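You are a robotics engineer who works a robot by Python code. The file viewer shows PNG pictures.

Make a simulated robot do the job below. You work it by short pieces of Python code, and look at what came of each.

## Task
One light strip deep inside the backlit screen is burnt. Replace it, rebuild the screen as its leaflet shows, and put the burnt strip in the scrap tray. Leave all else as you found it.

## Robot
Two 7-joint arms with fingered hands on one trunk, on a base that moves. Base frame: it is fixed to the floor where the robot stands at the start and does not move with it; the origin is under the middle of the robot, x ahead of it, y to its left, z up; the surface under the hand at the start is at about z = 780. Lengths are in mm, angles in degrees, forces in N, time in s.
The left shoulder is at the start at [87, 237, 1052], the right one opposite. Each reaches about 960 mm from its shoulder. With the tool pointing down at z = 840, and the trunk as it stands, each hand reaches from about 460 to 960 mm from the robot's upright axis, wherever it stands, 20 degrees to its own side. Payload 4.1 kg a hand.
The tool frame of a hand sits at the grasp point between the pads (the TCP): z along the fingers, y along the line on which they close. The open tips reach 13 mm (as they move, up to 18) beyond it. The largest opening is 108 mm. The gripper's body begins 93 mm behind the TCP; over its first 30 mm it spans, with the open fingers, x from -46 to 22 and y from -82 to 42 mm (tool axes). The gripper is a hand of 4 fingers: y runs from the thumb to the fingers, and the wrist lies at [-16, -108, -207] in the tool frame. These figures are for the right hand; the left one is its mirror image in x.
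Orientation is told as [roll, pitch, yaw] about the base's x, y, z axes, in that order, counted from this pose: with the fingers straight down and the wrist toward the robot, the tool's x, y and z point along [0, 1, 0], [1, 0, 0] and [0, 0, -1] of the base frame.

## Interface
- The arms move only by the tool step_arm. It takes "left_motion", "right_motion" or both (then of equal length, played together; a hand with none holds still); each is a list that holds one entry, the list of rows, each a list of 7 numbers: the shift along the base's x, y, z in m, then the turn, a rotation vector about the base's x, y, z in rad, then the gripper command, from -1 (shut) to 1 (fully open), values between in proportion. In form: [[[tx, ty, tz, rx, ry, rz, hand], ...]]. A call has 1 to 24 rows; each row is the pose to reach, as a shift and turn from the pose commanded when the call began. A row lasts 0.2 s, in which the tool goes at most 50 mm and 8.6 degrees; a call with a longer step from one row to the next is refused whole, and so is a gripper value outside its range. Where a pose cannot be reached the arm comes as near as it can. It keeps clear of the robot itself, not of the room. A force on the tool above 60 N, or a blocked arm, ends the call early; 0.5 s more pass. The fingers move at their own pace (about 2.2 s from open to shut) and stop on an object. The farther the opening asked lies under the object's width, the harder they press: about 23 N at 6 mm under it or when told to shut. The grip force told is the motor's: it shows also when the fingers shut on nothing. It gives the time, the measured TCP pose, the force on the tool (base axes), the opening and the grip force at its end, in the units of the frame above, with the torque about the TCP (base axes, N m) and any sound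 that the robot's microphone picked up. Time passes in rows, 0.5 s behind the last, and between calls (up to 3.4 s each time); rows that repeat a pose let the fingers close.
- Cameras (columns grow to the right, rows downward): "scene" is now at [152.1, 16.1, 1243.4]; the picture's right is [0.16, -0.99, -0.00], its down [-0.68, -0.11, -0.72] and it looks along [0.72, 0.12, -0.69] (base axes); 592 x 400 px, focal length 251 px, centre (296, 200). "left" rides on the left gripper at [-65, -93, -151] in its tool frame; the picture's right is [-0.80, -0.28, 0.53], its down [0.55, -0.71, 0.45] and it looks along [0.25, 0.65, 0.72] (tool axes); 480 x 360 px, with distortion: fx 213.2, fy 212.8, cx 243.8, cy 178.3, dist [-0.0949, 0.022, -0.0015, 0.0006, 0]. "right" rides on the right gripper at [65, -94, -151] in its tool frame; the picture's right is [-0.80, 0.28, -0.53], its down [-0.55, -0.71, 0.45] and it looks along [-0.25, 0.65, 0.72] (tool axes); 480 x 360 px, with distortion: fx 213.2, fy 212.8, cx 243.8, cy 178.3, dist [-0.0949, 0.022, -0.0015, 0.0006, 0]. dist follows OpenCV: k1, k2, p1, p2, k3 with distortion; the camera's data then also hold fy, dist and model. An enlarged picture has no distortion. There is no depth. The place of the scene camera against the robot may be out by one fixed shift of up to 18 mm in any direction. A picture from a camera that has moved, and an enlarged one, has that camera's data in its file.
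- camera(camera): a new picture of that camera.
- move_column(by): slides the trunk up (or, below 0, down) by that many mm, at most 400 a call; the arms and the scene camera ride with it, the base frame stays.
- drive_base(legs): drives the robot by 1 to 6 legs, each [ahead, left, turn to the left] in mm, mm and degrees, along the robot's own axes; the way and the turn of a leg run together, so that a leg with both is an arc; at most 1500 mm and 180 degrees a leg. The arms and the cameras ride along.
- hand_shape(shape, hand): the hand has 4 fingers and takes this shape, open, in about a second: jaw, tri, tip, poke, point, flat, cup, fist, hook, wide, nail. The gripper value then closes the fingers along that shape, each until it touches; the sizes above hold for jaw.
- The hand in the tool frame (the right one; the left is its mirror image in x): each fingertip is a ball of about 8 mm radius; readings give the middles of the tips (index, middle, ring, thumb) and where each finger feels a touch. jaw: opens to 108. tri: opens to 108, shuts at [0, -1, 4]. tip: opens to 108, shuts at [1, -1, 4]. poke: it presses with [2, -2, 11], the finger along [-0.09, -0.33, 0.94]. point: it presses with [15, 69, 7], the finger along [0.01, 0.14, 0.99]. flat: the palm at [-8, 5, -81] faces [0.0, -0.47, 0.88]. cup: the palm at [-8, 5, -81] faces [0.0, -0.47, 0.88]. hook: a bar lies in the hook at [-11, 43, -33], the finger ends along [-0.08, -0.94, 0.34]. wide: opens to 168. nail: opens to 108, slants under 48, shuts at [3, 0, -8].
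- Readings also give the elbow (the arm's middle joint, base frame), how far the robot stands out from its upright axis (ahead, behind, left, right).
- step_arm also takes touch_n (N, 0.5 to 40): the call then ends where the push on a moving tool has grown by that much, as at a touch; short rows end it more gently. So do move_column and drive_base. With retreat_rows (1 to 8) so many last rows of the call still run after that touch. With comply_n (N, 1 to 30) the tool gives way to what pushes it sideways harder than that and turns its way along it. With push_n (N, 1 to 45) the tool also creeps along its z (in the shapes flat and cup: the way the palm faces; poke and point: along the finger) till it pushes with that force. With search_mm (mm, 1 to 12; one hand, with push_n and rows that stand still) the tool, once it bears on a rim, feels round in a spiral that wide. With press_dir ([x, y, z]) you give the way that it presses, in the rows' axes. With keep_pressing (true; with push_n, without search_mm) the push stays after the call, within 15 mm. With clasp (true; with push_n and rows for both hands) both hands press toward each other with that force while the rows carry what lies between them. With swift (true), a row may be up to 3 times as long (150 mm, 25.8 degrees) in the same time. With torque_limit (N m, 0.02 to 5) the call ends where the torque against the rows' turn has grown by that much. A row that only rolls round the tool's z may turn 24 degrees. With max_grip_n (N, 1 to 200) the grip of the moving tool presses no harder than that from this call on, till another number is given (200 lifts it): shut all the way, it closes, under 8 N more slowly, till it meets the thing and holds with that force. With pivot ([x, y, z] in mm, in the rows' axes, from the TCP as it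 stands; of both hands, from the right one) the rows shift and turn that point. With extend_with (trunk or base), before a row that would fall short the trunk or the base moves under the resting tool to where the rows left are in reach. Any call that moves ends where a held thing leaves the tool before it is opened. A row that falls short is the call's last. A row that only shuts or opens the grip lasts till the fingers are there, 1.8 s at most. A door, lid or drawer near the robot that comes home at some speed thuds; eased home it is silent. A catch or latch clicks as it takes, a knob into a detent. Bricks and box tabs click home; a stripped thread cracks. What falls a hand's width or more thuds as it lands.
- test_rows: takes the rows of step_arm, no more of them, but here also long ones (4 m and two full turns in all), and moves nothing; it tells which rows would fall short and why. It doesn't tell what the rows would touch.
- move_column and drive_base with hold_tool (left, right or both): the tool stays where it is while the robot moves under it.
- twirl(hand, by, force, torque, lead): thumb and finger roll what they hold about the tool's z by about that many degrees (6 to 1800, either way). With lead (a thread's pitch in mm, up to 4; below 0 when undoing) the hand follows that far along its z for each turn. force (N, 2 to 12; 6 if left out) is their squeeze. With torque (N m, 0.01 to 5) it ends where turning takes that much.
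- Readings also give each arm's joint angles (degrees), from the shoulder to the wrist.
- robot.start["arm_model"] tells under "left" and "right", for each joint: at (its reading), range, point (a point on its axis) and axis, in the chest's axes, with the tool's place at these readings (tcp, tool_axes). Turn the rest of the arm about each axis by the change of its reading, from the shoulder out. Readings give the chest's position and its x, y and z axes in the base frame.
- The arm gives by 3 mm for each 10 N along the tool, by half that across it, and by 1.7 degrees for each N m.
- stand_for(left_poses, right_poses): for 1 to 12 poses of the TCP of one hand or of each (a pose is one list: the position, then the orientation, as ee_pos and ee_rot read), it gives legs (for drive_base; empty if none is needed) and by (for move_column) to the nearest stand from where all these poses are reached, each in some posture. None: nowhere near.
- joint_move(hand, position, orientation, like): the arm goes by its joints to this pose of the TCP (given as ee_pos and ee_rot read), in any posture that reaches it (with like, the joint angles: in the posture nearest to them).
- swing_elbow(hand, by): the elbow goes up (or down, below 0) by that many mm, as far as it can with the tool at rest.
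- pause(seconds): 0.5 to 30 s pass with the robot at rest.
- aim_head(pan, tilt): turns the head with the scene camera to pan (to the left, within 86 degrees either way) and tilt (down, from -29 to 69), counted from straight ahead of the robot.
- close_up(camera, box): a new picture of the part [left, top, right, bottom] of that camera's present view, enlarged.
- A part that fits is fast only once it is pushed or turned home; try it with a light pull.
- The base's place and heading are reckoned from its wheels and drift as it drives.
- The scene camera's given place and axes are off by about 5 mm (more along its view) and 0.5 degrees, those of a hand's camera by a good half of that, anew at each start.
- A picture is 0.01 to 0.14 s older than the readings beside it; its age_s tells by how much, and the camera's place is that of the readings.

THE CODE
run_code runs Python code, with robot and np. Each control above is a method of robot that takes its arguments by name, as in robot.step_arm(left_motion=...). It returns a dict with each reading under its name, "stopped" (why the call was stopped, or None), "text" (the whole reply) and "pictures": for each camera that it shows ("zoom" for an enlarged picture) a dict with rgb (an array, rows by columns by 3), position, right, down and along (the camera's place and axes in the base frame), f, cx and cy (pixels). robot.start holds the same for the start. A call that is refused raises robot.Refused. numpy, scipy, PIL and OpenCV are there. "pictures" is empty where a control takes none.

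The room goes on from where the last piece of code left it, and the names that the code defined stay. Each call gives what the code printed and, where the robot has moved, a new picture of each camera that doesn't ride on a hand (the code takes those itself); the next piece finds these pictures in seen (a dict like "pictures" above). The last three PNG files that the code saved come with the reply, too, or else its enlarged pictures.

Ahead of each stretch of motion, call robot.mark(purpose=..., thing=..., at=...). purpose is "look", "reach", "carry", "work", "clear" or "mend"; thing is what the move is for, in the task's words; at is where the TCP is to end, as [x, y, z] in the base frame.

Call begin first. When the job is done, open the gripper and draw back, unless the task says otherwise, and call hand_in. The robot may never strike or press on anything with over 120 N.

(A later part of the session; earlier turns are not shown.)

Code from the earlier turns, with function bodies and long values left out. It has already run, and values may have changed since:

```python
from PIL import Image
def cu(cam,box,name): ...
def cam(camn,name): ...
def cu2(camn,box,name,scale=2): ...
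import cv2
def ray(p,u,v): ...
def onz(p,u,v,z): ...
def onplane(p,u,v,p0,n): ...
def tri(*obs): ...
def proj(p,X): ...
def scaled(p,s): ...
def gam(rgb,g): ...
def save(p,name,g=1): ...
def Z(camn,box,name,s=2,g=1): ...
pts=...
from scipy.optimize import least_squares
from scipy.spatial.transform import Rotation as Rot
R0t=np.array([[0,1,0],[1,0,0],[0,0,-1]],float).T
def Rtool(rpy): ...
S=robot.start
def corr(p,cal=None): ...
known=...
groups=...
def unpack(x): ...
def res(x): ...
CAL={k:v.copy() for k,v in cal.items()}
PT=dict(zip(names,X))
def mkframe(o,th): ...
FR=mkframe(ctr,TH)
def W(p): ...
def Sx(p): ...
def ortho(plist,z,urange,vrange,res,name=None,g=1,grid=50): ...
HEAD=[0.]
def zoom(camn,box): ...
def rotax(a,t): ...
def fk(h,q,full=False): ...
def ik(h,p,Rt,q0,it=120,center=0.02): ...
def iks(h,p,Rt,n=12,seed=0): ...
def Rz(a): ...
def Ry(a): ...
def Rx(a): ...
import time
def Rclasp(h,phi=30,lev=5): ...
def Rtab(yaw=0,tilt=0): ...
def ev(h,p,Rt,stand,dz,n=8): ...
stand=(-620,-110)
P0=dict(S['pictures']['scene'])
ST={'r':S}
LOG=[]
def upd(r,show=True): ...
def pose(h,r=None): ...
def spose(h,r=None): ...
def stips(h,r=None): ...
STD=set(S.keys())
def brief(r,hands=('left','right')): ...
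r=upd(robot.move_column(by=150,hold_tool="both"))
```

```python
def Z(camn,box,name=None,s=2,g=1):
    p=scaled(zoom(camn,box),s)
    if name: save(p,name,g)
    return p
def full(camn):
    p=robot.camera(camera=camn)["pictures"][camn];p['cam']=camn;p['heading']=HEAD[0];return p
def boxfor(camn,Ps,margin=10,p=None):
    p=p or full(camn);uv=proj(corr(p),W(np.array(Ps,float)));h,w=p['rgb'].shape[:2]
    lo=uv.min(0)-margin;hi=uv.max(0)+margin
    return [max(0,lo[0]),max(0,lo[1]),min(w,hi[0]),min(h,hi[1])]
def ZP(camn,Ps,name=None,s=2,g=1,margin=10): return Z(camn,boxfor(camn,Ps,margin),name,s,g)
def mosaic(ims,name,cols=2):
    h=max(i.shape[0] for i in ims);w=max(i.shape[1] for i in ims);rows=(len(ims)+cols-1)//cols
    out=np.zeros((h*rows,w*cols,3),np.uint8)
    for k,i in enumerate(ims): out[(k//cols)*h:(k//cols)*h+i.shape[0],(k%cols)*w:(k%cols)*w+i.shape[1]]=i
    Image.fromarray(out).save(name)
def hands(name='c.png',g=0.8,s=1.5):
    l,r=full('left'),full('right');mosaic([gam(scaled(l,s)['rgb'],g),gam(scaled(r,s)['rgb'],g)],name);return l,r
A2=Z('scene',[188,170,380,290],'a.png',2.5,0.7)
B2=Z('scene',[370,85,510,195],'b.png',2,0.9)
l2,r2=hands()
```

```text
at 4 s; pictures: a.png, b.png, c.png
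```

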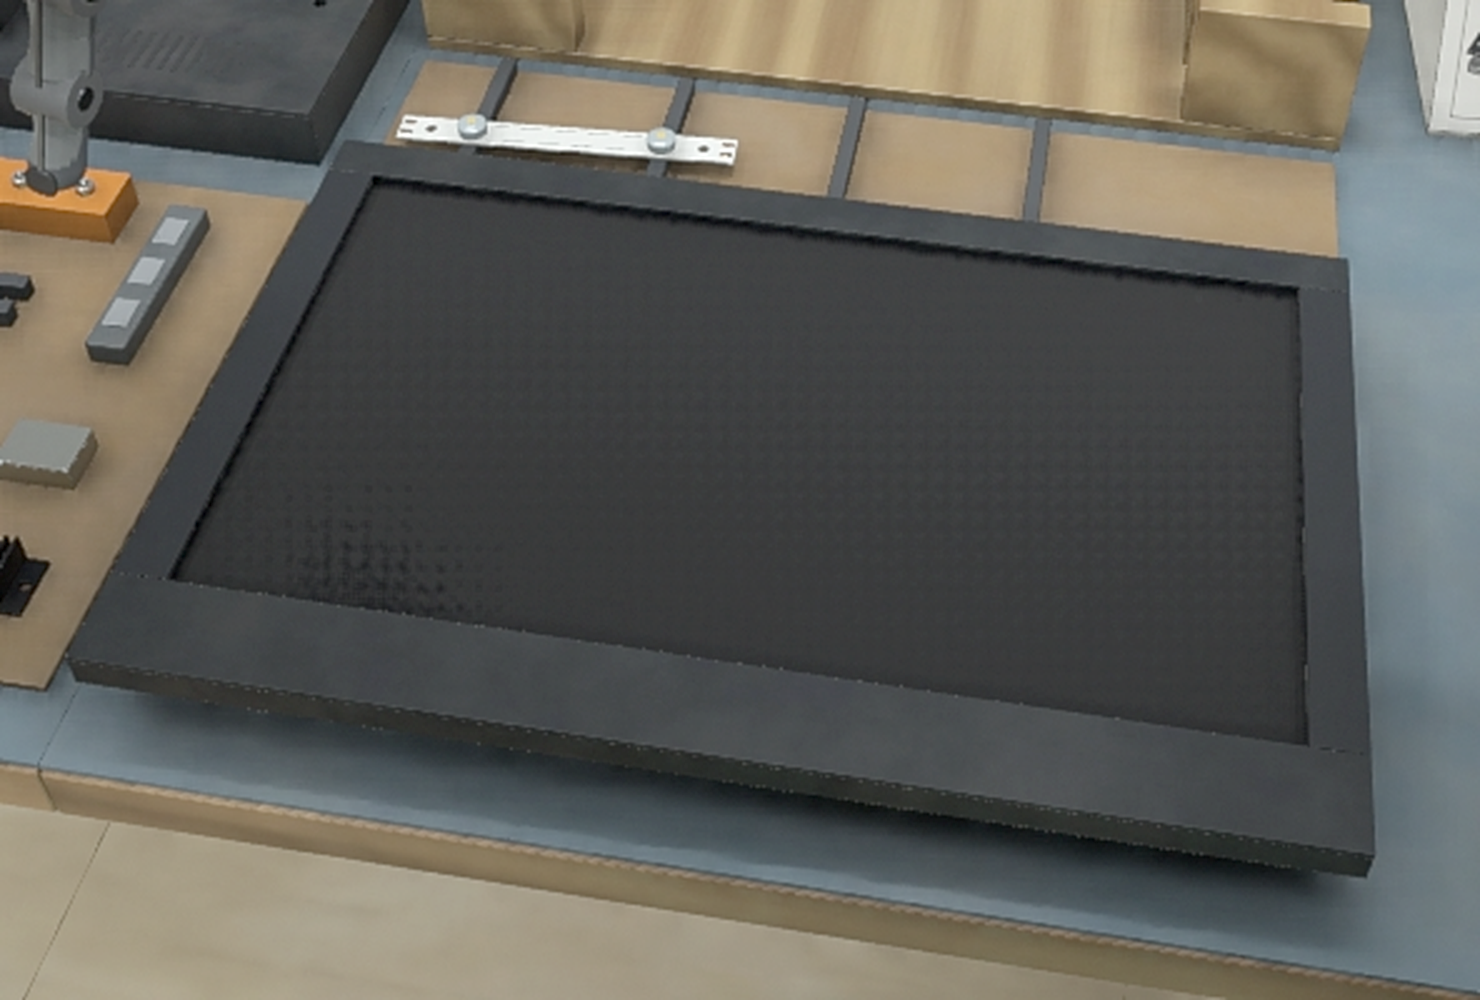

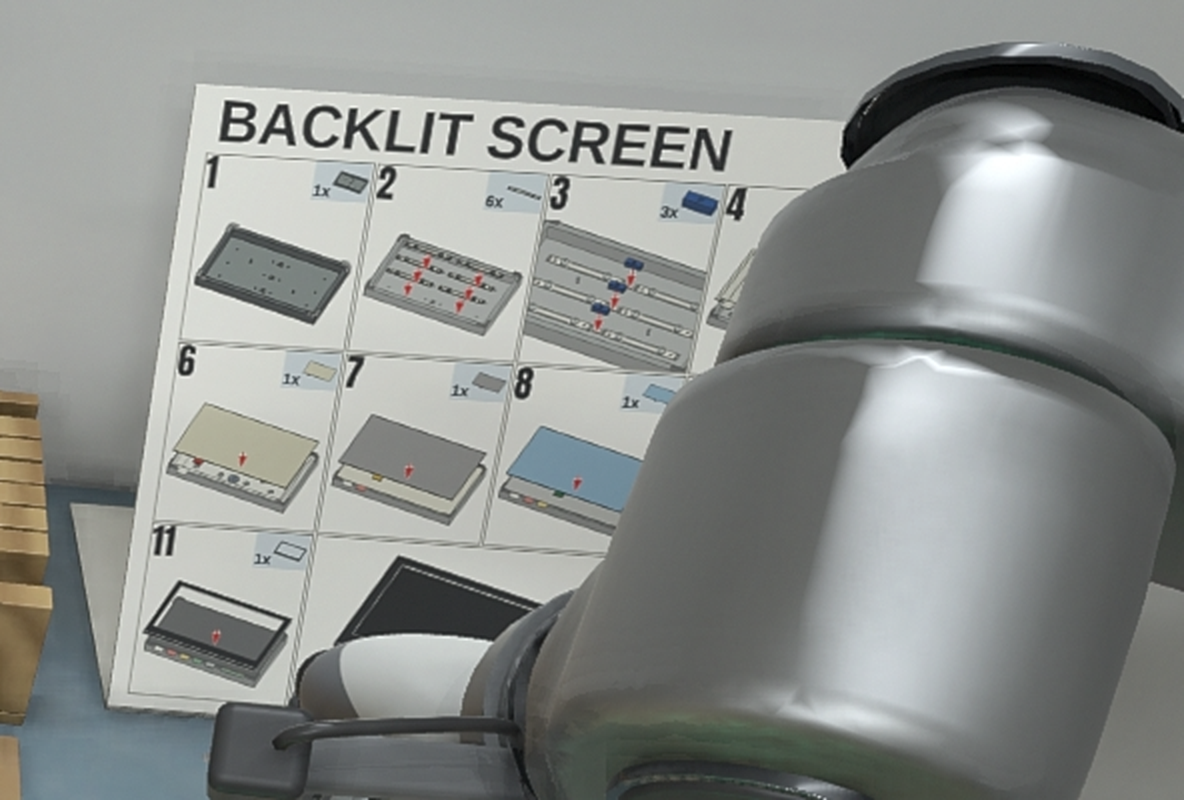

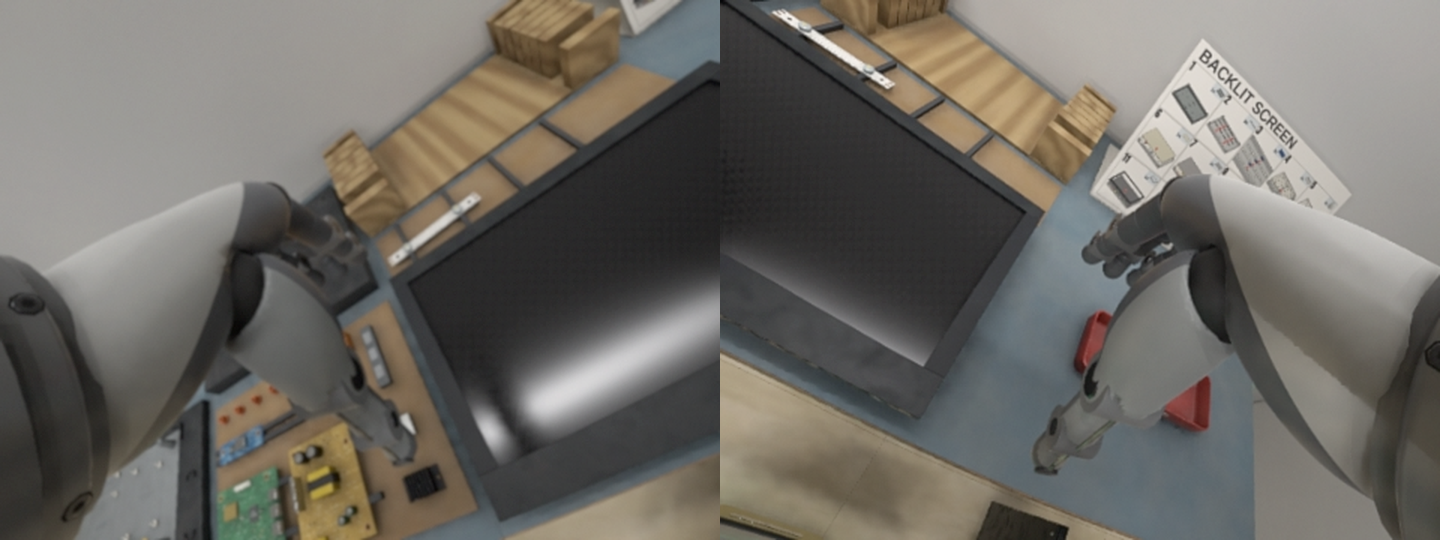

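```python
PS={k:Sx(v) for k,v in PT.items()};FR0=dict(FR)
PS['bez_NL']=np.array([-139.6,218.5,828.]);PS['bez_NLlow']=np.array([-139.6,218.5,815.])
def crop(camn,P,half_mm=20,size=300,p=None,g=0.7):
    p=p or full(camn);q=corr(p);uv=proj(q,W(P))[0];d=np.linalg.norm(W(P)-q['position']);hp=max(half_mm/d*p['f']*1.6,6)
    h,w=p['rgb'].shape[:2]
    if not(0<uv[0]<w and 0<uv[1]<h): return None
    z=zoom(camn,[max(0,uv[0]-hp),max(0,uv[1]-hp),min(w,uv[0]+hp),min(h,uv[1]+hp)])
    qz=corr(z);c=proj(qz,W(P))[0]
    depth=(W(P)-qz['position'])@qz['along']
    s=(size/2)/(half_mm/depth*z['f'])
    Mx=np.array([[s,0,size/2-s*c[0]],[0,s,size/2-s*c[1]]])
    o=dict(z);o['rgb']=cv2.warpAffine(z['rgb'],Mx,(size,size),flags=cv2.INTER_CUBIC);o['f']=z['f']*s;o['cx']=z['cx']*s+Mx[0,2];o['cy']=z['cy']*s+Mx[1,2]
    return o
def crops(camn,keys,name,half_mm=15,size=300,cols=4,g=0.7,D=None):
    D=D or PS;p=full(camn);out={};ims=[]
    for k in keys:
        o=crop(camn,D[k],half_mm,size,p)
        if o is None: continue
        im=np.ascontiguousarray(gam(o['rgb'],g));cv2.drawMarker(im,(size//2,size//2),(255,0,0),cv2.MARKER_CROSS,7,1);cv2.putText(im,k,(4,14),0,0.5,(255,255,0),1)
        cv2.rectangle(im,(0,0),(size-1,size-1),(255,255,255),1)
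        o['off']=((len(ims)%cols)*size,(len(ims)//cols)*size);out[k]=o;ims.append(im)
    mosaic(ims,name,cols);return out
ks=['bez_FR','bez_FRin','bez_FL','bez_FLin','bez_NR','bez_NRin','bez_NL','bez_NLin','strip_h1','strip_h2','rackL_front_top_in','rackR_front_top_in']
CS=crops('scene',ks,'a.png');CL=crops('left',ks,'b.png');CR=crops('right',ks,'c.png')
```

```text
at 4 s; pictures: a.png, b.png, c.png
```

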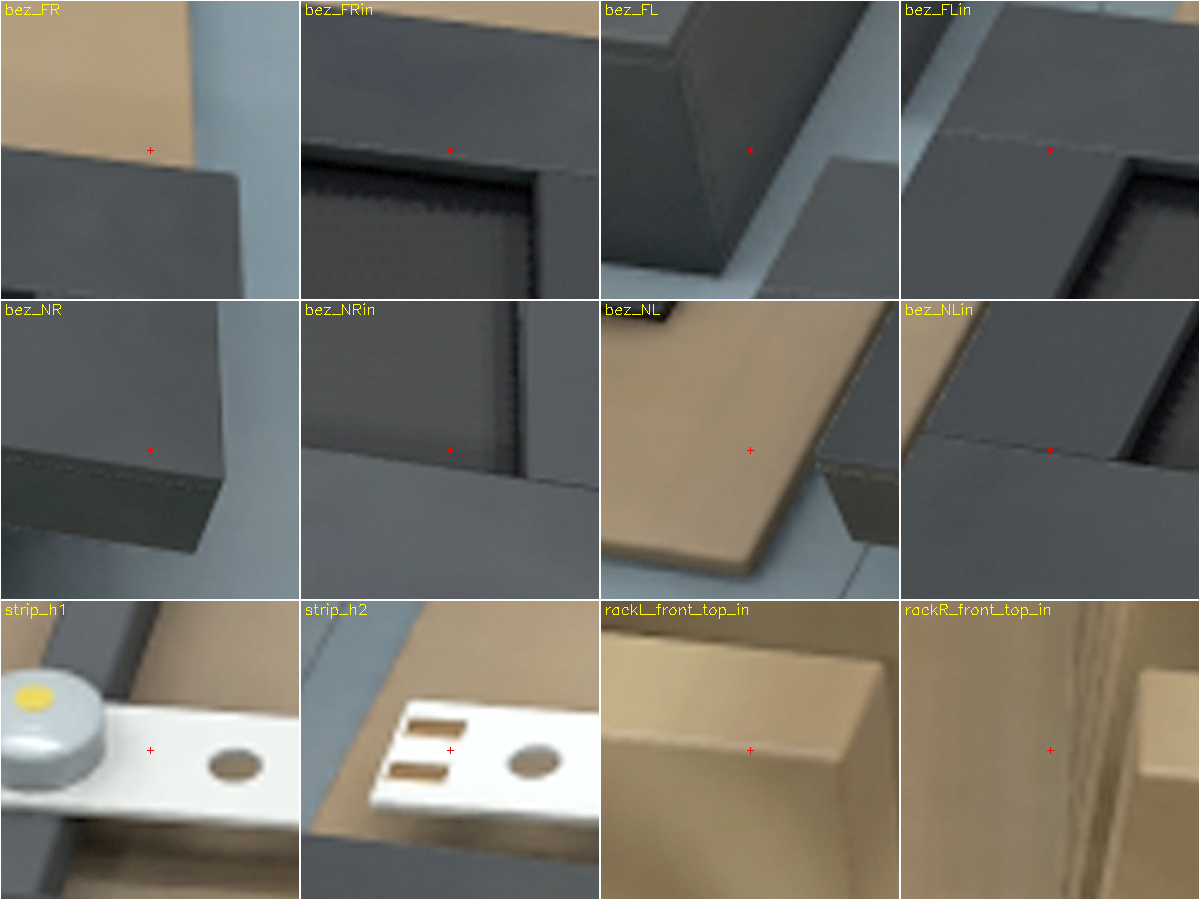

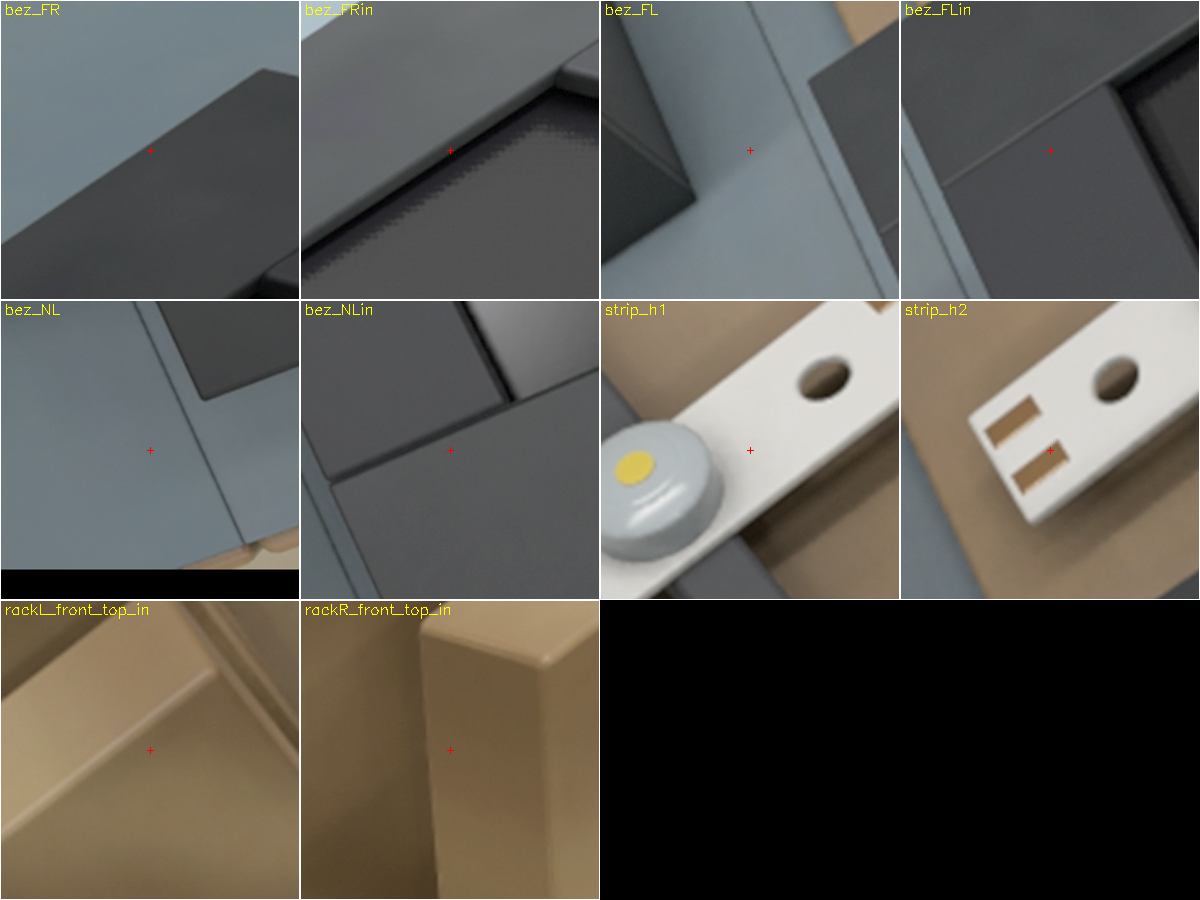

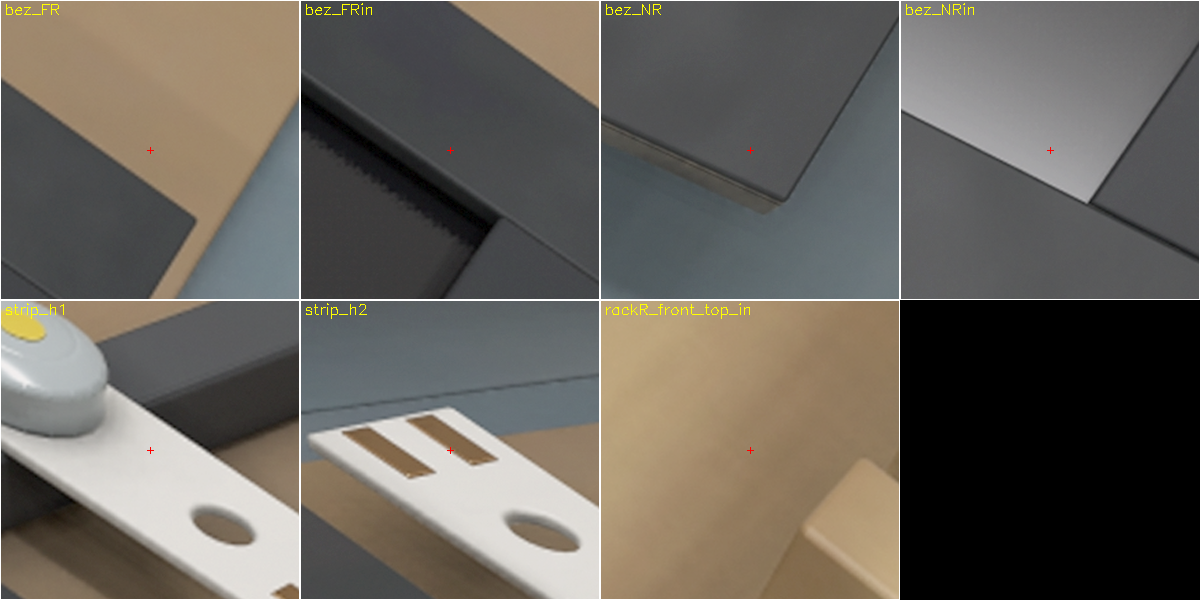

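```python
OBS=[]  # (key,pic,u,v,epoch,sigma_px)
for k,v in pts.items():
    for p,u,vv in v: OBS.append((k,p,u,vv,0,2.0))
def addobs(C,d,ep=1,sig=2.5):
    for k,(u,v) in d.items(): OBS.append((k,C[k],u-C[k]['off'][0],v-C[k]['off'][1],ep,sig))
addobs(CS,dict(bez_FR=(237,175),bez_FRin=(538,170),bez_FL=(832,157),bez_FLin=(1127,158),bez_NR=(225,477),bez_NRin=(526,477),bez_NL=(816,459),bez_NLin=(1114,458),strip_h1=(235,765),strip_h2=(534,762),rackL_front_top_in=(839,762),rackR_front_top_in=(1139,774)))
addobs(CL,dict(bez_FR=(263,68),bez_FRin=(559,65),bez_FL=(808,80),bez_FLin=(1110,84),bez_NL=(203,400),bez_NLin=(505,405),strip_h1=(824,377),strip_h2=(1116,379),rackL_front_top_in=(213,669),rackR_front_top_in=(543,664)))
addobs(CR,dict(bez_FR=(197,220),bez_FRin=(500,216),bez_NR=(786,202),bez_NRin=(1088,204),strip_h1=(223,525),strip_h2=(542,532),rackR_front_top_in=(804,527)))
groups[0].append('bez_NL')
FRS={0:FR0,1:dict(FR0)}
def BA():
    global CAL,FR
    names=sorted({o[0] for o in OBS});idx={k:i for i,k in enumerate(names)}
    views={}
    for o in OBS: views.setdefault((o[1]['cam'],tuple(np.round(o[1]['position'],0))),len(views))
    nv=len(views)
    def un(x): return {'scene':x[:9],'left':x[9:15],'right':x[15:21]},[x[21:24],x[24:27]],x[27:27+6*nv].reshape(-1,6),x[27+6*nv:].reshape(-1,3)
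    def resid(x,det=False):
        cal,fr,vw,X=un(x);r=[];frs=[mkframe(f[:2],np.radians(f[2])) for f in fr];cache={};out=[]
        def cq(p):
            key=(p['cam'],tuple(np.round(p['position'],0)))
            if key not in cache:
                c={p['cam']:cal[p['cam']].copy()};c[p['cam']][:6]+=vw[views[key]];q=corr(p,c);cache[key]={k:q[k] for k in('position','right','down','along')}
            return {**p,**cache[key]}
        for k,p,u,v,ep,sg in OBS:
            e=proj(cq(p),frs[ep]['o']+frs[ep]['R']@X[idx[k]])[0]-[u,v];r+=list(e/sg);out.append((k,p['cam'],ep,e))
        for p,u,v,Xk in known: r+=list((proj(cq(p),Xk)[0]-[u,v])/8.0)
        for g in groups:
            z=X[[idx[k] for k in g if k in idx],2]; r+=list((z-z.mean())/0.2)
        a,b,c,d=[X[idx[k]] for k in('bez_NR','bez_FR','bez_FL','bez_NL')]
        r+=list((a+b+c+d)[:2]*10)+[(a[1]-b[1])*5,(c[1]-d[1])*5,(a[0]-d[0])*5,(b[0]-c[0])*5]
        r+=list(cal['scene']/[.4,.4,.4,3,3,5,10,10,10])
        for h in ['left','right']: r+=list(cal[h]/[.25,.25,.25,2,2,3])
        r+=list((vw/[.04,.04,.04,.3,.3,.3]).ravel())
        return out if det else np.array(r)
    x0=np.r_[CAL['scene'],CAL['left'],CAL['right'],*[np.r_[FRS[e]['o'][:2],np.degrees(FRS[e]['th'])] for e in (0,1)],np.zeros(6*nv),np.array([PS[k] for k in names]).ravel()]
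    sol=least_squares(resid,x0,loss='soft_l1',max_nfev=25)
    cal,fr,vw,X=un(sol.x);CAL={k:v.copy() for k,v in cal.items()}
    for e in (0,1): FRS[e]=mkframe(fr[e][:2],np.radians(fr[e][2]))
    FR=FRS[1]
    for k in names: PS[k]=X[idx[k]].copy()
    print('cost',sol.cost,{k:np.round(v,2).tolist() for k,v in CAL.items()},np.round(fr,2).tolist())
    print(np.round(vw,2).tolist())
    for o in resid(sol.x,True):
        if np.abs(o[3]).max()>4: print(o)
t0=time.time();BA();print(time.time()-t0)
for k in PS: print(k,PS[k])
print('robot',Sx(ST['r']['robot x, y, heading'][:2]+[0]))
```

```text
cost 45.30738819945502 {'scene': [0.1, 0.47, -0.81, -0.56, 0.9, 0.69, -6.08, 3.21, -10.27], 'left': [-0.18, -0.35, 0.5, -1.24, 0.89, -1.85], 'right': [0.22, -0.18, -0.13, 0.34, 0.68, 6.94]} [[618.14, 98.64, 18.39], [618.89, 92.57, 18.11]]
[[-0.01, 0.03, -0.01, 0.23, -0.0, -0.16], [-0.09, -0.01, -0.0, -0.06, 0.1, 0.22], [0.06, -0.01, -0.03, 0.13, -0.28, -0.22], [0.01, -0.03, 0.01, -0.33, 0.04, 0.25], [-0.14, 0.0, 0.03, -0.61, 0.78, 0.27], [0.09, -0.0, 0.01, 0.17, -0.14, -0.2]]
12.051053047180176
bez_FR [ 139.6 -218.7  828. ]
bez_FRin [ 118.8 -198.5  828. ]
bez_FL [139.6 218.7 828.1]
bez_FLin [118.6 198.4 828. ]
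bez_NR [-139.6 -218.7  828. ]
bez_NRlow [-140.  -218.1  814.6]
bez_NRin [-102.8 -198.4  828. ]
rackR_front_top_in [ 268.2 -150.2  855.3]
rackR_front_top_out [ 268.8 -227.2  855.4]
rackR_front_top_back_in [ 286.  -150.4  855.4]
rackR_2_top_in [ 312.8 -150.2  855.4]
rackR_back_top_in [ 472.5 -150.1  855.4]
rackR_7_back_in [ 446.1 -150.7  855.4]
rackR_bot_in [ 270.5 -151.1  789.1]
rackR_bot_out [ 270.2 -228.1  781.4]
mat_FR [ 254.5 -224.3  784.7]
rackL_front_top_in [268.4 150.1 855.4]
rackL_bot_out [269.8 228.  781.4]
mat_FL [254.5 224.  784.7]
strip_h1 [199.3  70.4 795.6]
strip_h2 [191.  199.9 795.6]
strip_c1 [208.2  55.9 795.6]
strip_c2 [192.2  55.  795.5]
strip_c3 [198.2 215.5 795.6]
leaflet [ 287.7 -270.6  784.6]
bez_NLin [-102.6  198.5  828.1]
rackL_bot_in [269.7 150.2 789.1]
bez_NL [-139.6  218.7  828. ]
bez_NLlow [-139.6  218.5  815. ]
robot [-623.8 -114.2    0. ]
at 4 s; pictures: none, as the robot has not moved
```

```python
from scipy.spatial.transform import Slerp
GR={'left':1.0,'right':1.0}
def gv(w): return float(np.clip(w/54.-1,-1,1))
def dense(p0,R0,g0,wps,blend):
    P=[np.array(p0,float)]+[np.array(w[0],float) for w in wps];Rs=[R0]+[w[1] for w in wps];Gs=[g0]
    for w in wps: Gs.append(w[2] if len(w)>2 and w[2] is not None else Gs[-1])
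    n=len(P)-1;t=np.linspace(0,n,n*200+1);sl=Slerp(np.arange(n+1),Rot.from_matrix(np.array(Rs)))
    pos=np.stack([np.interp(t,np.arange(n+1),np.array(P)[:,i]) for i in range(3)],1)
    for k in range(1,n):
        la,lb=np.linalg.norm(P[k]-P[k-1]),np.linalg.norm(P[k+1]-P[k])
        if la<1e-6 or lb<1e-6: continue
        bl=blend[k-1] if hasattr(blend,'__len__') else blend
        if bl<=0: continue
        fa,fb=min(.5,bl/la),min(.5,bl/lb);a=P[k]+(P[k-1]-P[k])*fa;b=P[k]+(P[k+1]-P[k])*fb
        m=(t>k-fa)&(t<k+fb);s=np.where(t[m]<k,0.5*(t[m]-k+fa)/fa,0.5+0.5*(t[m]-k)/fb)[:,None]
        pos[m]=(1-s)**2*a+2*s*(1-s)*P[k]+s**2*b
    return pos,sl(t),np.interp(t,np.arange(n+1),Gs)
def plan(W_,step=42,astep=7.5,blend=30,ramp=1.5,slow_end=None,start=None):
    Dn={}
    for h,wps in W_.items():
        p0,R0=(start or {}).get(h) or spose(h);Dn[h]=dense(p0,R0,GR[h],wps,blend)
    c=np.max([np.maximum(np.linalg.norm(np.diff(d[0],axis=0),axis=1)/step,np.degrees((d[1][1:]*d[1][:-1].inv()).magnitude())/astep) for d in Dn.values()],0)+1e-9
    s=np.r_[0,np.cumsum(c)];L=s[-1]
    sm=(s[1:]+s[:-1])/2;v=np.minimum(1,np.sqrt(np.maximum(np.minimum(sm,L-sm),1e-4)*2/ramp))
    tt=np.r_[0,np.cumsum(c/v)];N=max(1,int(np.ceil(tt[-1])));fi=np.interp(np.arange(1,N+1)/N*tt[-1],tt,np.arange(len(tt)))
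    out={}
    for h,d in Dn.items():
        ii=np.arange(len(tt));sl=Slerp(ii,d[1])
        out[h]=[(np.array([np.interp(f,ii,d[0][:,k]) for k in range(3)]),sl(min(f,ii[-1])).as_matrix(),float(np.interp(f,ii,d[2]))) for f in fi]
    return out
def torows(h,seq,base=None):
    p0,R0=base or spose(h);rows=[]
    for p,R,g in seq:
        rows.append([float(x) for x in np.r_[FR['R']@(p-p0)/1000,FR['R']@Rot.from_matrix(R@R0.T).as_rotvec(),g]])
    return rows
def test(W_,**kw):
    pl=plan(W_,**kw);n=len(next(iter(pl.values())));ii=np.unique(np.round(np.linspace(0,n-1,min(n,24))).astype(int))
    r=robot.test_rows(**{h+'_motion':[torows(h,[s[i] for i in ii])] for h,s in pl.items()});print(n,'rows:',r['text']);return r
def run(pl,hold=0,show=True,**kw):
    pl={h:s+[s[-1]]*hold for h,s in pl.items()}
    n=len(next(iter(pl.values())));k=int(np.ceil(n/24));bounds=np.round(np.linspace(0,n,k+1)).astype(int)
    base={h:None for h in pl}
    for a,b in zip(bounds[:-1],bounds[1:]):
        r=robot.step_arm(**{h+'_motion':[torows(h,s[a:b],base[h])] for h,s in pl.items()},**kw);upd(r,False)
        for h in pl: GR[h]=pl[h][b-1][2];base[h]=pl[h][b-1][:2]
        if r['stopped']: break
    if show:
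        brief(r,tuple(pl))
        for h,s in pl.items():
            p,R=spose(h);print('   err',h,p-s[-1][0],np.round(np.degrees(Rot.from_matrix(R@s[-1][1].T).as_rotvec()),2).tolist())
    return r
def go(W_,hold=0,show=True,kw=None,**pk): return run(plan(W_,**pk),hold,show,**(kw or {}))
def mark(purpose,thing,p): robot.mark(purpose=purpose,thing=thing,at=[float(x) for x in W(p)])
RC={h:Rclasp(h,25,-5) for h in('left','right')}
SG={'left':1,'right':-1}
def clasp_tcp(h,ball):   # ball: wanted mean of the three finger tips (screen frame)
    t=np.array(ST['r'][h+'_fingertips'])[:3].mean(0);return np.array(ball,float)-RC[h]@t
pre={h:[(clasp_tcp(h,[-8,SG[h]*242,875]),RC[h],1.0)] for h in SG}
print(pre)
r=test(pre)
```

```text
{'left': [(array([ -0.8, 187.2, 904.5]), array([[-1. ,  0. ,  0.1],
       [ 0. ,  0.9, -0.4],
       [-0.1, -0.4, -0.9]]), 1.0)], 'right': [(array([  -1. , -187. ,  904.4]), array([[ 1. ,  0. ,  0.1],
       [ 0. , -0.9,  0.4],
       [ 0.1, -0.4, -0.9]]), 1.0)]}
14 rows: every row is in reach
left fingertips at the last pose, as now bent (base frame): [[553.0, 324.0, 879.0], [535.0, 319.0, 877.0], [517.0, 315.0, 879.0], [568.0, 214.0, 930.0]]
right fingertips at the last pose, as now bent (base frame): [[704.0, -134.0, 877.0], [687.0, -141.0, 875.0], [670.0, -148.0, 877.0], [650.0, -36.0, 929.0]]
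at 4 s; pictures: scene
```

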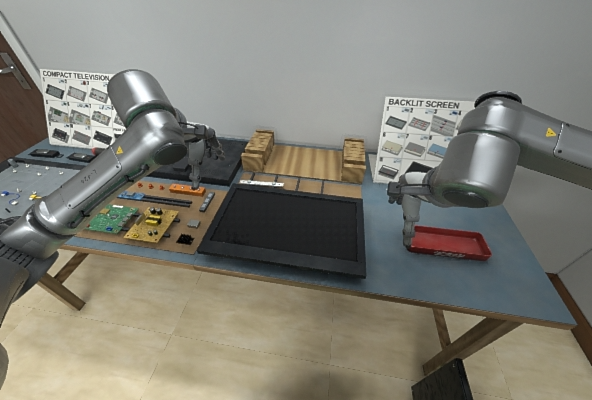

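```python
PARK=np.array([18,-480,0.])
def testw(Wp):
    r=robot.test_rows(**{h+'_motion':[torows(h,[(np.array(w[0],float),w[1],w[2] if len(w)>2 else 1.0) for w in ws])] for h,ws in Wp.items()});print(r['text']);return r
Wp={h:[pre[h][0],(clasp_tcp(h,[-8,SG[h]*227,822]),RC[h],1),(clasp_tcp(h,[-8,SG[h]*227,865]),RC[h],1),(clasp_tcp(h,PARK+[-8,SG[h]*227,865]),RC[h],1),(clasp_tcp(h,PARK+[-8,SG[h]*227,789]),RC[h],1)] for h in SG}
r=testw(Wp)
o=ortho([zoom('scene',[380,200,520,290])],811,(-170,200),(-730,-220),0.5,'a.png',0.8,50)
```

```text
every row is in reach
left fingertips at the last pose, as now bent (base frame): [[724.0, -140.0, 793.0], [706.0, -145.0, 791.0], [688.0, -150.0, 793.0], [739.0, -251.0, 844.0]]
right fingertips at the last pose, as now bent (base frame): [[866.0, -570.0, 791.0], [848.0, -577.0, 789.0], [832.0, -584.0, 791.0], [812.0, -472.0, 843.0]]
at 4 s; pictures: scene, a.png
```

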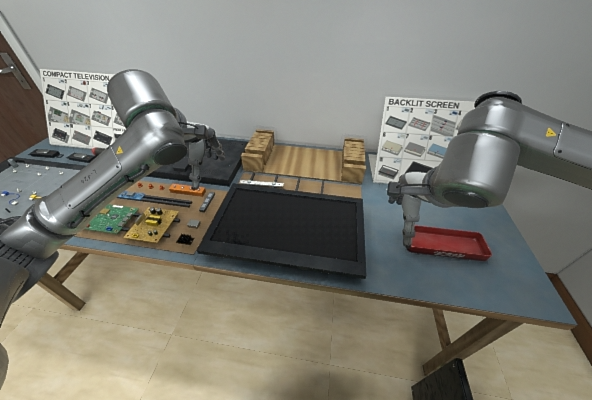

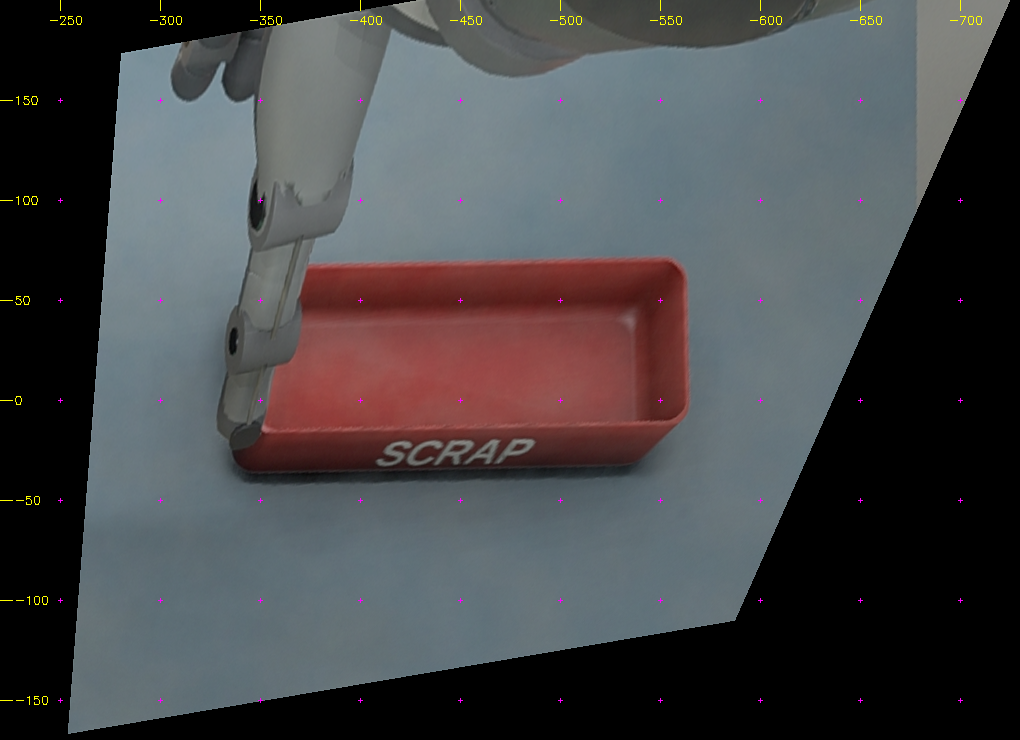

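```python
Wp={h:[(clasp_tcp(h,[-8,SG[h]*242,872]),RC[h],1.0),(clasp_tcp(h,[-8,SG[h]*236,822]),RC[h],1.0)] for h in SG}
mark("reach","bezel of the screen",Wp['right'][-1][0])
r=go(Wp,hold=1)
for h in SG: print(stips(h))
l,rr=hands()
a=ZP('scene',[[-8,227,822]],None,1,0.7,25);b=ZP('scene',[[-8,-227,822]],None,1,0.7,25)
mosaic([gam(a['rgb'],.7),gam(b['rgb'],.7)],'a.png')
```

```text
t 8.8 stopped: None
  left S [ -2.7 181.1 855.4] F [ 0.7 -0.   0.3] T [0.03, -0.03, -0.01] open 107.4 grip 0.1 q [47, 57, -52, 110, 60, -99, 147]
  right S [   0.5 -183.5  854. ] F [ 0.4 -0.3  0.5] T [0.01, -0.01, 0.04] open 107.5 grip 0.0 q [67, 34, -64, 82, -116, 98, -32]
   left joints allow a turn about the tool's z of [360.0, -30.0]
   right joints allow a turn about the tool's z of [260.0, -250.0]
   err left [-1.9 -0.1  3.9] [0.11, 0.19, 0.03]
   err right [ 1.5 -2.5  2.6] [-0.2, 0.1, 0.11]
[[  8.4 234.9 826.4]
 [-10.7 235.5 824.5]
 [-27.9 237.5 827.1]
 [-11.1 124.7 878.5]]
[[  11.8 -237.6  825.6]
 [  -5.8 -238.5  823.8]
 [ -25.3 -239.8  825. ]
 [  -8.5 -127.3  877.5]]
at 9 s; pictures: scene, c.png, a.png
```

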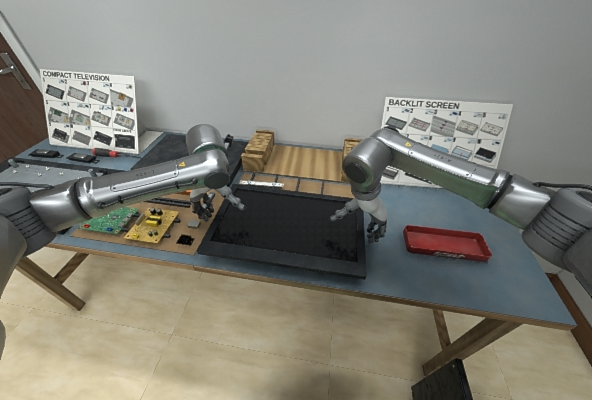

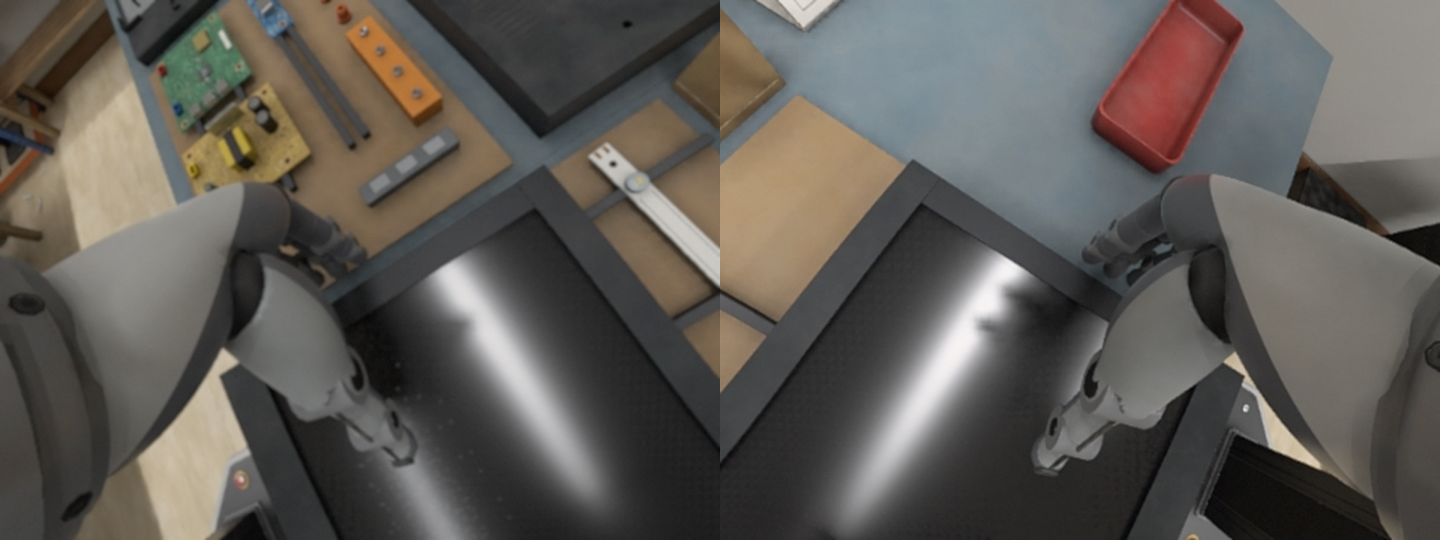

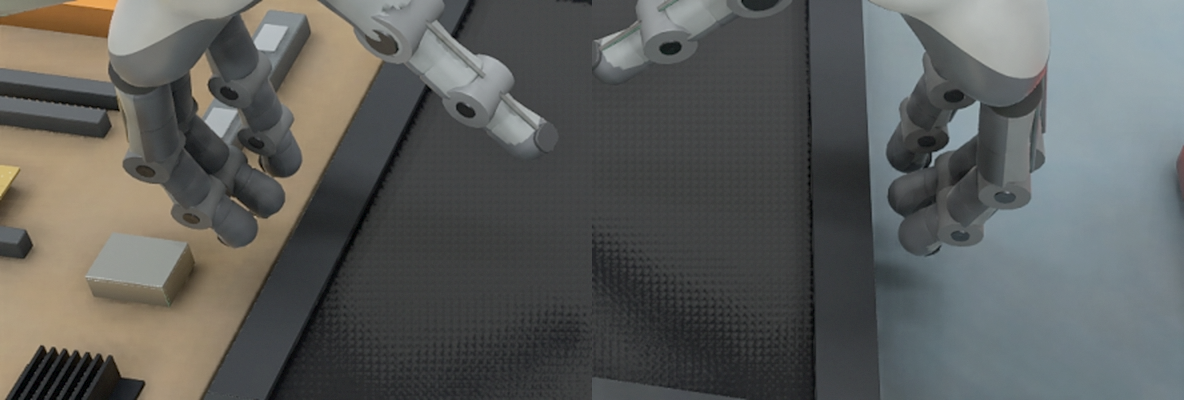

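```python
ks=['bez_FR','bez_FRin','bez_FL','bez_FLin','bez_NR','bez_NRin','bez_NL','bez_NLin','strip_h1','strip_h2','mat_FR','mat_FL']
CL=crops('left',['bez_FL','bez_FLin','bez_NL','bez_NLin','strip_h1','strip_h2','mat_FL'],'b.png',half_mm=10);CR=crops('right',['bez_FR','bez_FRin','bez_NR','bez_NRin','mat_FR','rackR_bot_out','leaflet'],'c.png',half_mm=10)
a=Z('scene',[425,110,515,190],'a.png',2,0.9)
```

```text
at 9 s; pictures: b.png, c.png, a.png
```

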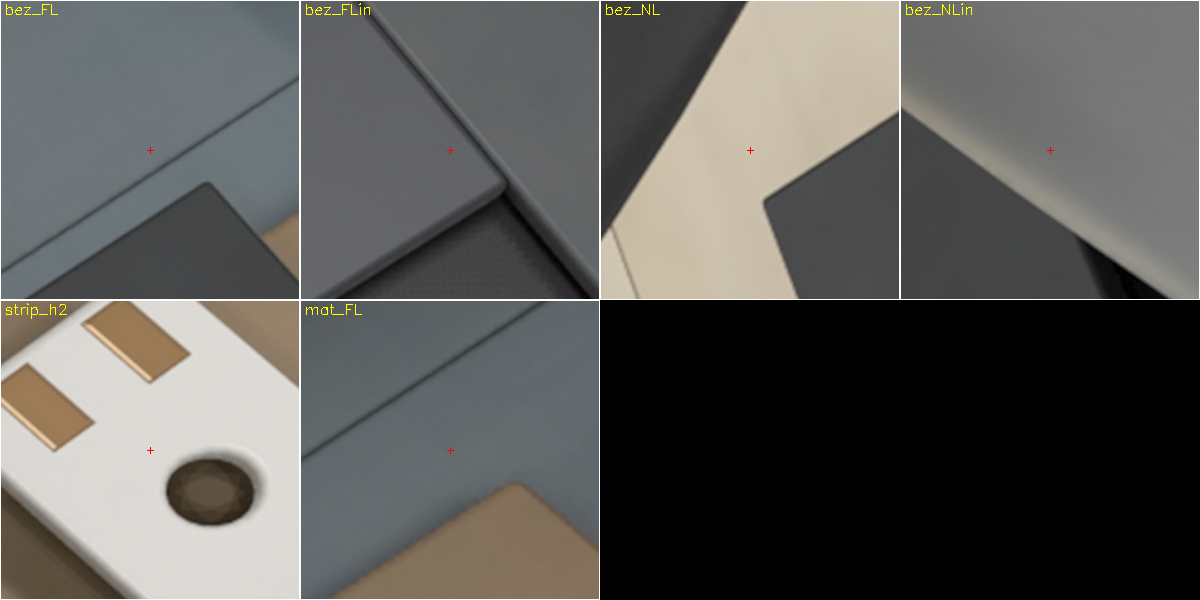

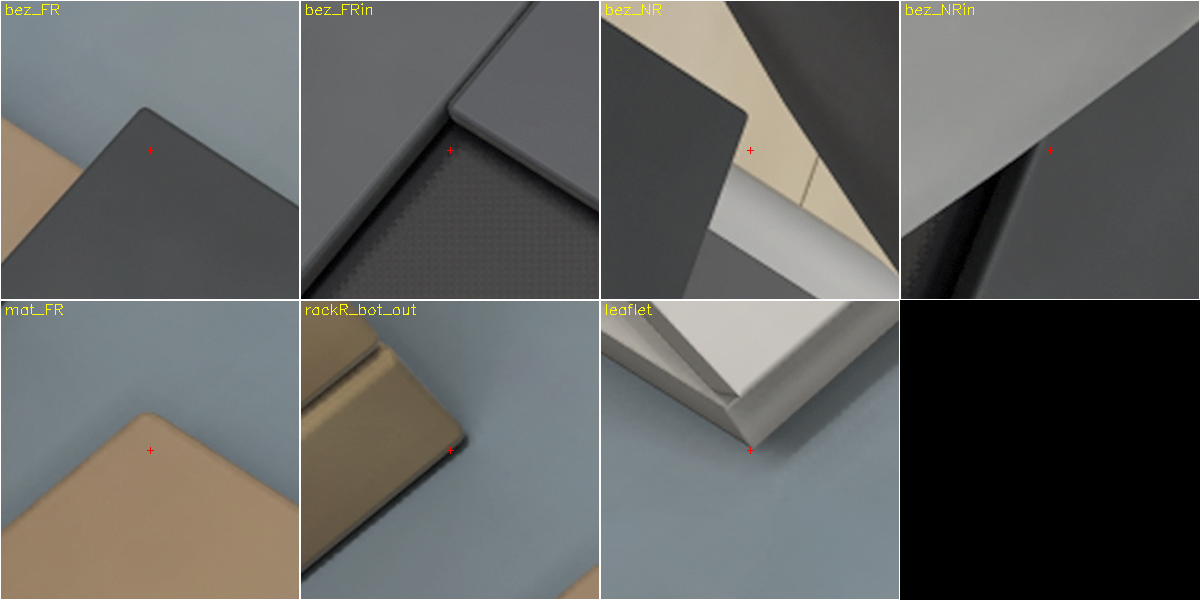

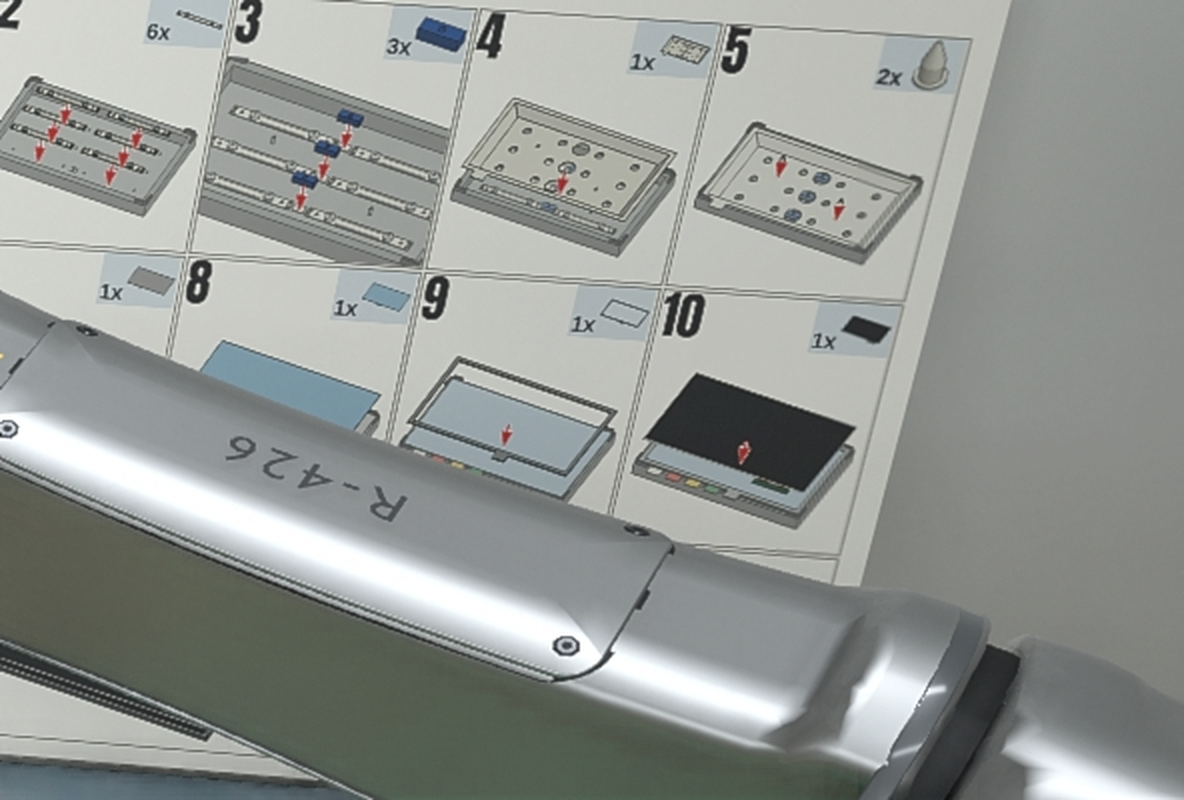

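```python
addobs(CL,dict(bez_FL=(208,180),bez_FLin=(503,180),bez_NL=(761,202),strip_h2=(216,485),mat_FL=(518,480)),sig=4)
addobs(CR,dict(bez_FR=(145,105),bez_FRin=(450,102),bez_NR=(749,114),mat_FR=(148,409)),sig=4)
t0=time.time();BA();print(time.time()-t0)
for k in ['bez_FR','bez_FLin','rackR_front_top_in','rackR_bot_out','mat_FR','strip_h1','strip_h2','bez_NRlow']: print(k,PS[k])
def overlay(p,Ps,r_mm=None,col=(255,0,0),g=0.7,im=None):
    q=corr(p);im=np.ascontiguousarray(gam(p['rgb'],g)) if im is None else im;Pw=W(np.atleast_2d(Ps));uv=proj(q,Pw)
    for X,c in zip(Pw,uv):
        if not np.all(np.abs(c)<1e4): continue
        c16=tuple(int(round(x*16)) for x in c)
        if r_mm: cv2.circle(im,c16,int(16*r_mm*p['f']/((X-q['position'])@q['along'])),col,1,cv2.LINE_AA,4)
        cv2.circle(im,c16,24,col,-1,cv2.LINE_AA,4)
    return im
ims=[]
for h in SG:
    t=stips(h);a=ZP('scene',t[:3],None,1,margin=12);ims.append(overlay(a,t,8))
for h in SG:
    t=stips(h);a=ZP(h,t[:3],None,1.1,margin=25);ims.append(overlay(a,t,8))
mosaic(ims,'a.png')
```

```text
cost 35.63416884831204 {'scene': [0.05, 0.68, -0.68, -0.4, 0.72, 0.61, -4.66, 4.15, -10.54], 'left': [0.02, -0.2, 0.62, -0.78, 0.25, 0.06], 'right': [0.09, -0.12, 0.0, 1.02, 0.7, 8.34]} [[619.4, 97.5, 18.2], [621.05, 90.55, 17.86]]
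[[-0.01, -0.0, -0.02, 0.01, -0.01, -0.2], [-0.04, -0.02, -0.01, -0.25, 0.11, 0.12], [0.04, -0.01, -0.03, -0.16, -0.32, -0.29], [0.01, 0.0, 0.02, -0.02, 0.02, 0.21], [-0.06, 0.01, 0.03, 0.17, 0.43, 0.12], [0.04, 0.02, 0.01, 0.87, -0.08, -0.22], [0.0, -0.0, 0.0, -0.03, -0.02, 0.11], [0.0, -0.01, -0.0, -0.07, -0.01, 0.09]]
12.136583089828491
bez_FR [ 139.3 -218.5  827.7]
bez_FLin [118.3 198.4 827.7]
rackR_front_top_in [ 267.8 -150.   855. ]
rackR_bot_out [ 269.4 -227.7  781.3]
mat_FR [ 253.4 -223.6  784.7]
strip_h1 [199.1  70.4 795.2]
strip_h2 [190.7 199.7 795.2]
bez_NRlow [-139.7 -218.2  813.9]
at 9 s; pictures: a.png
```

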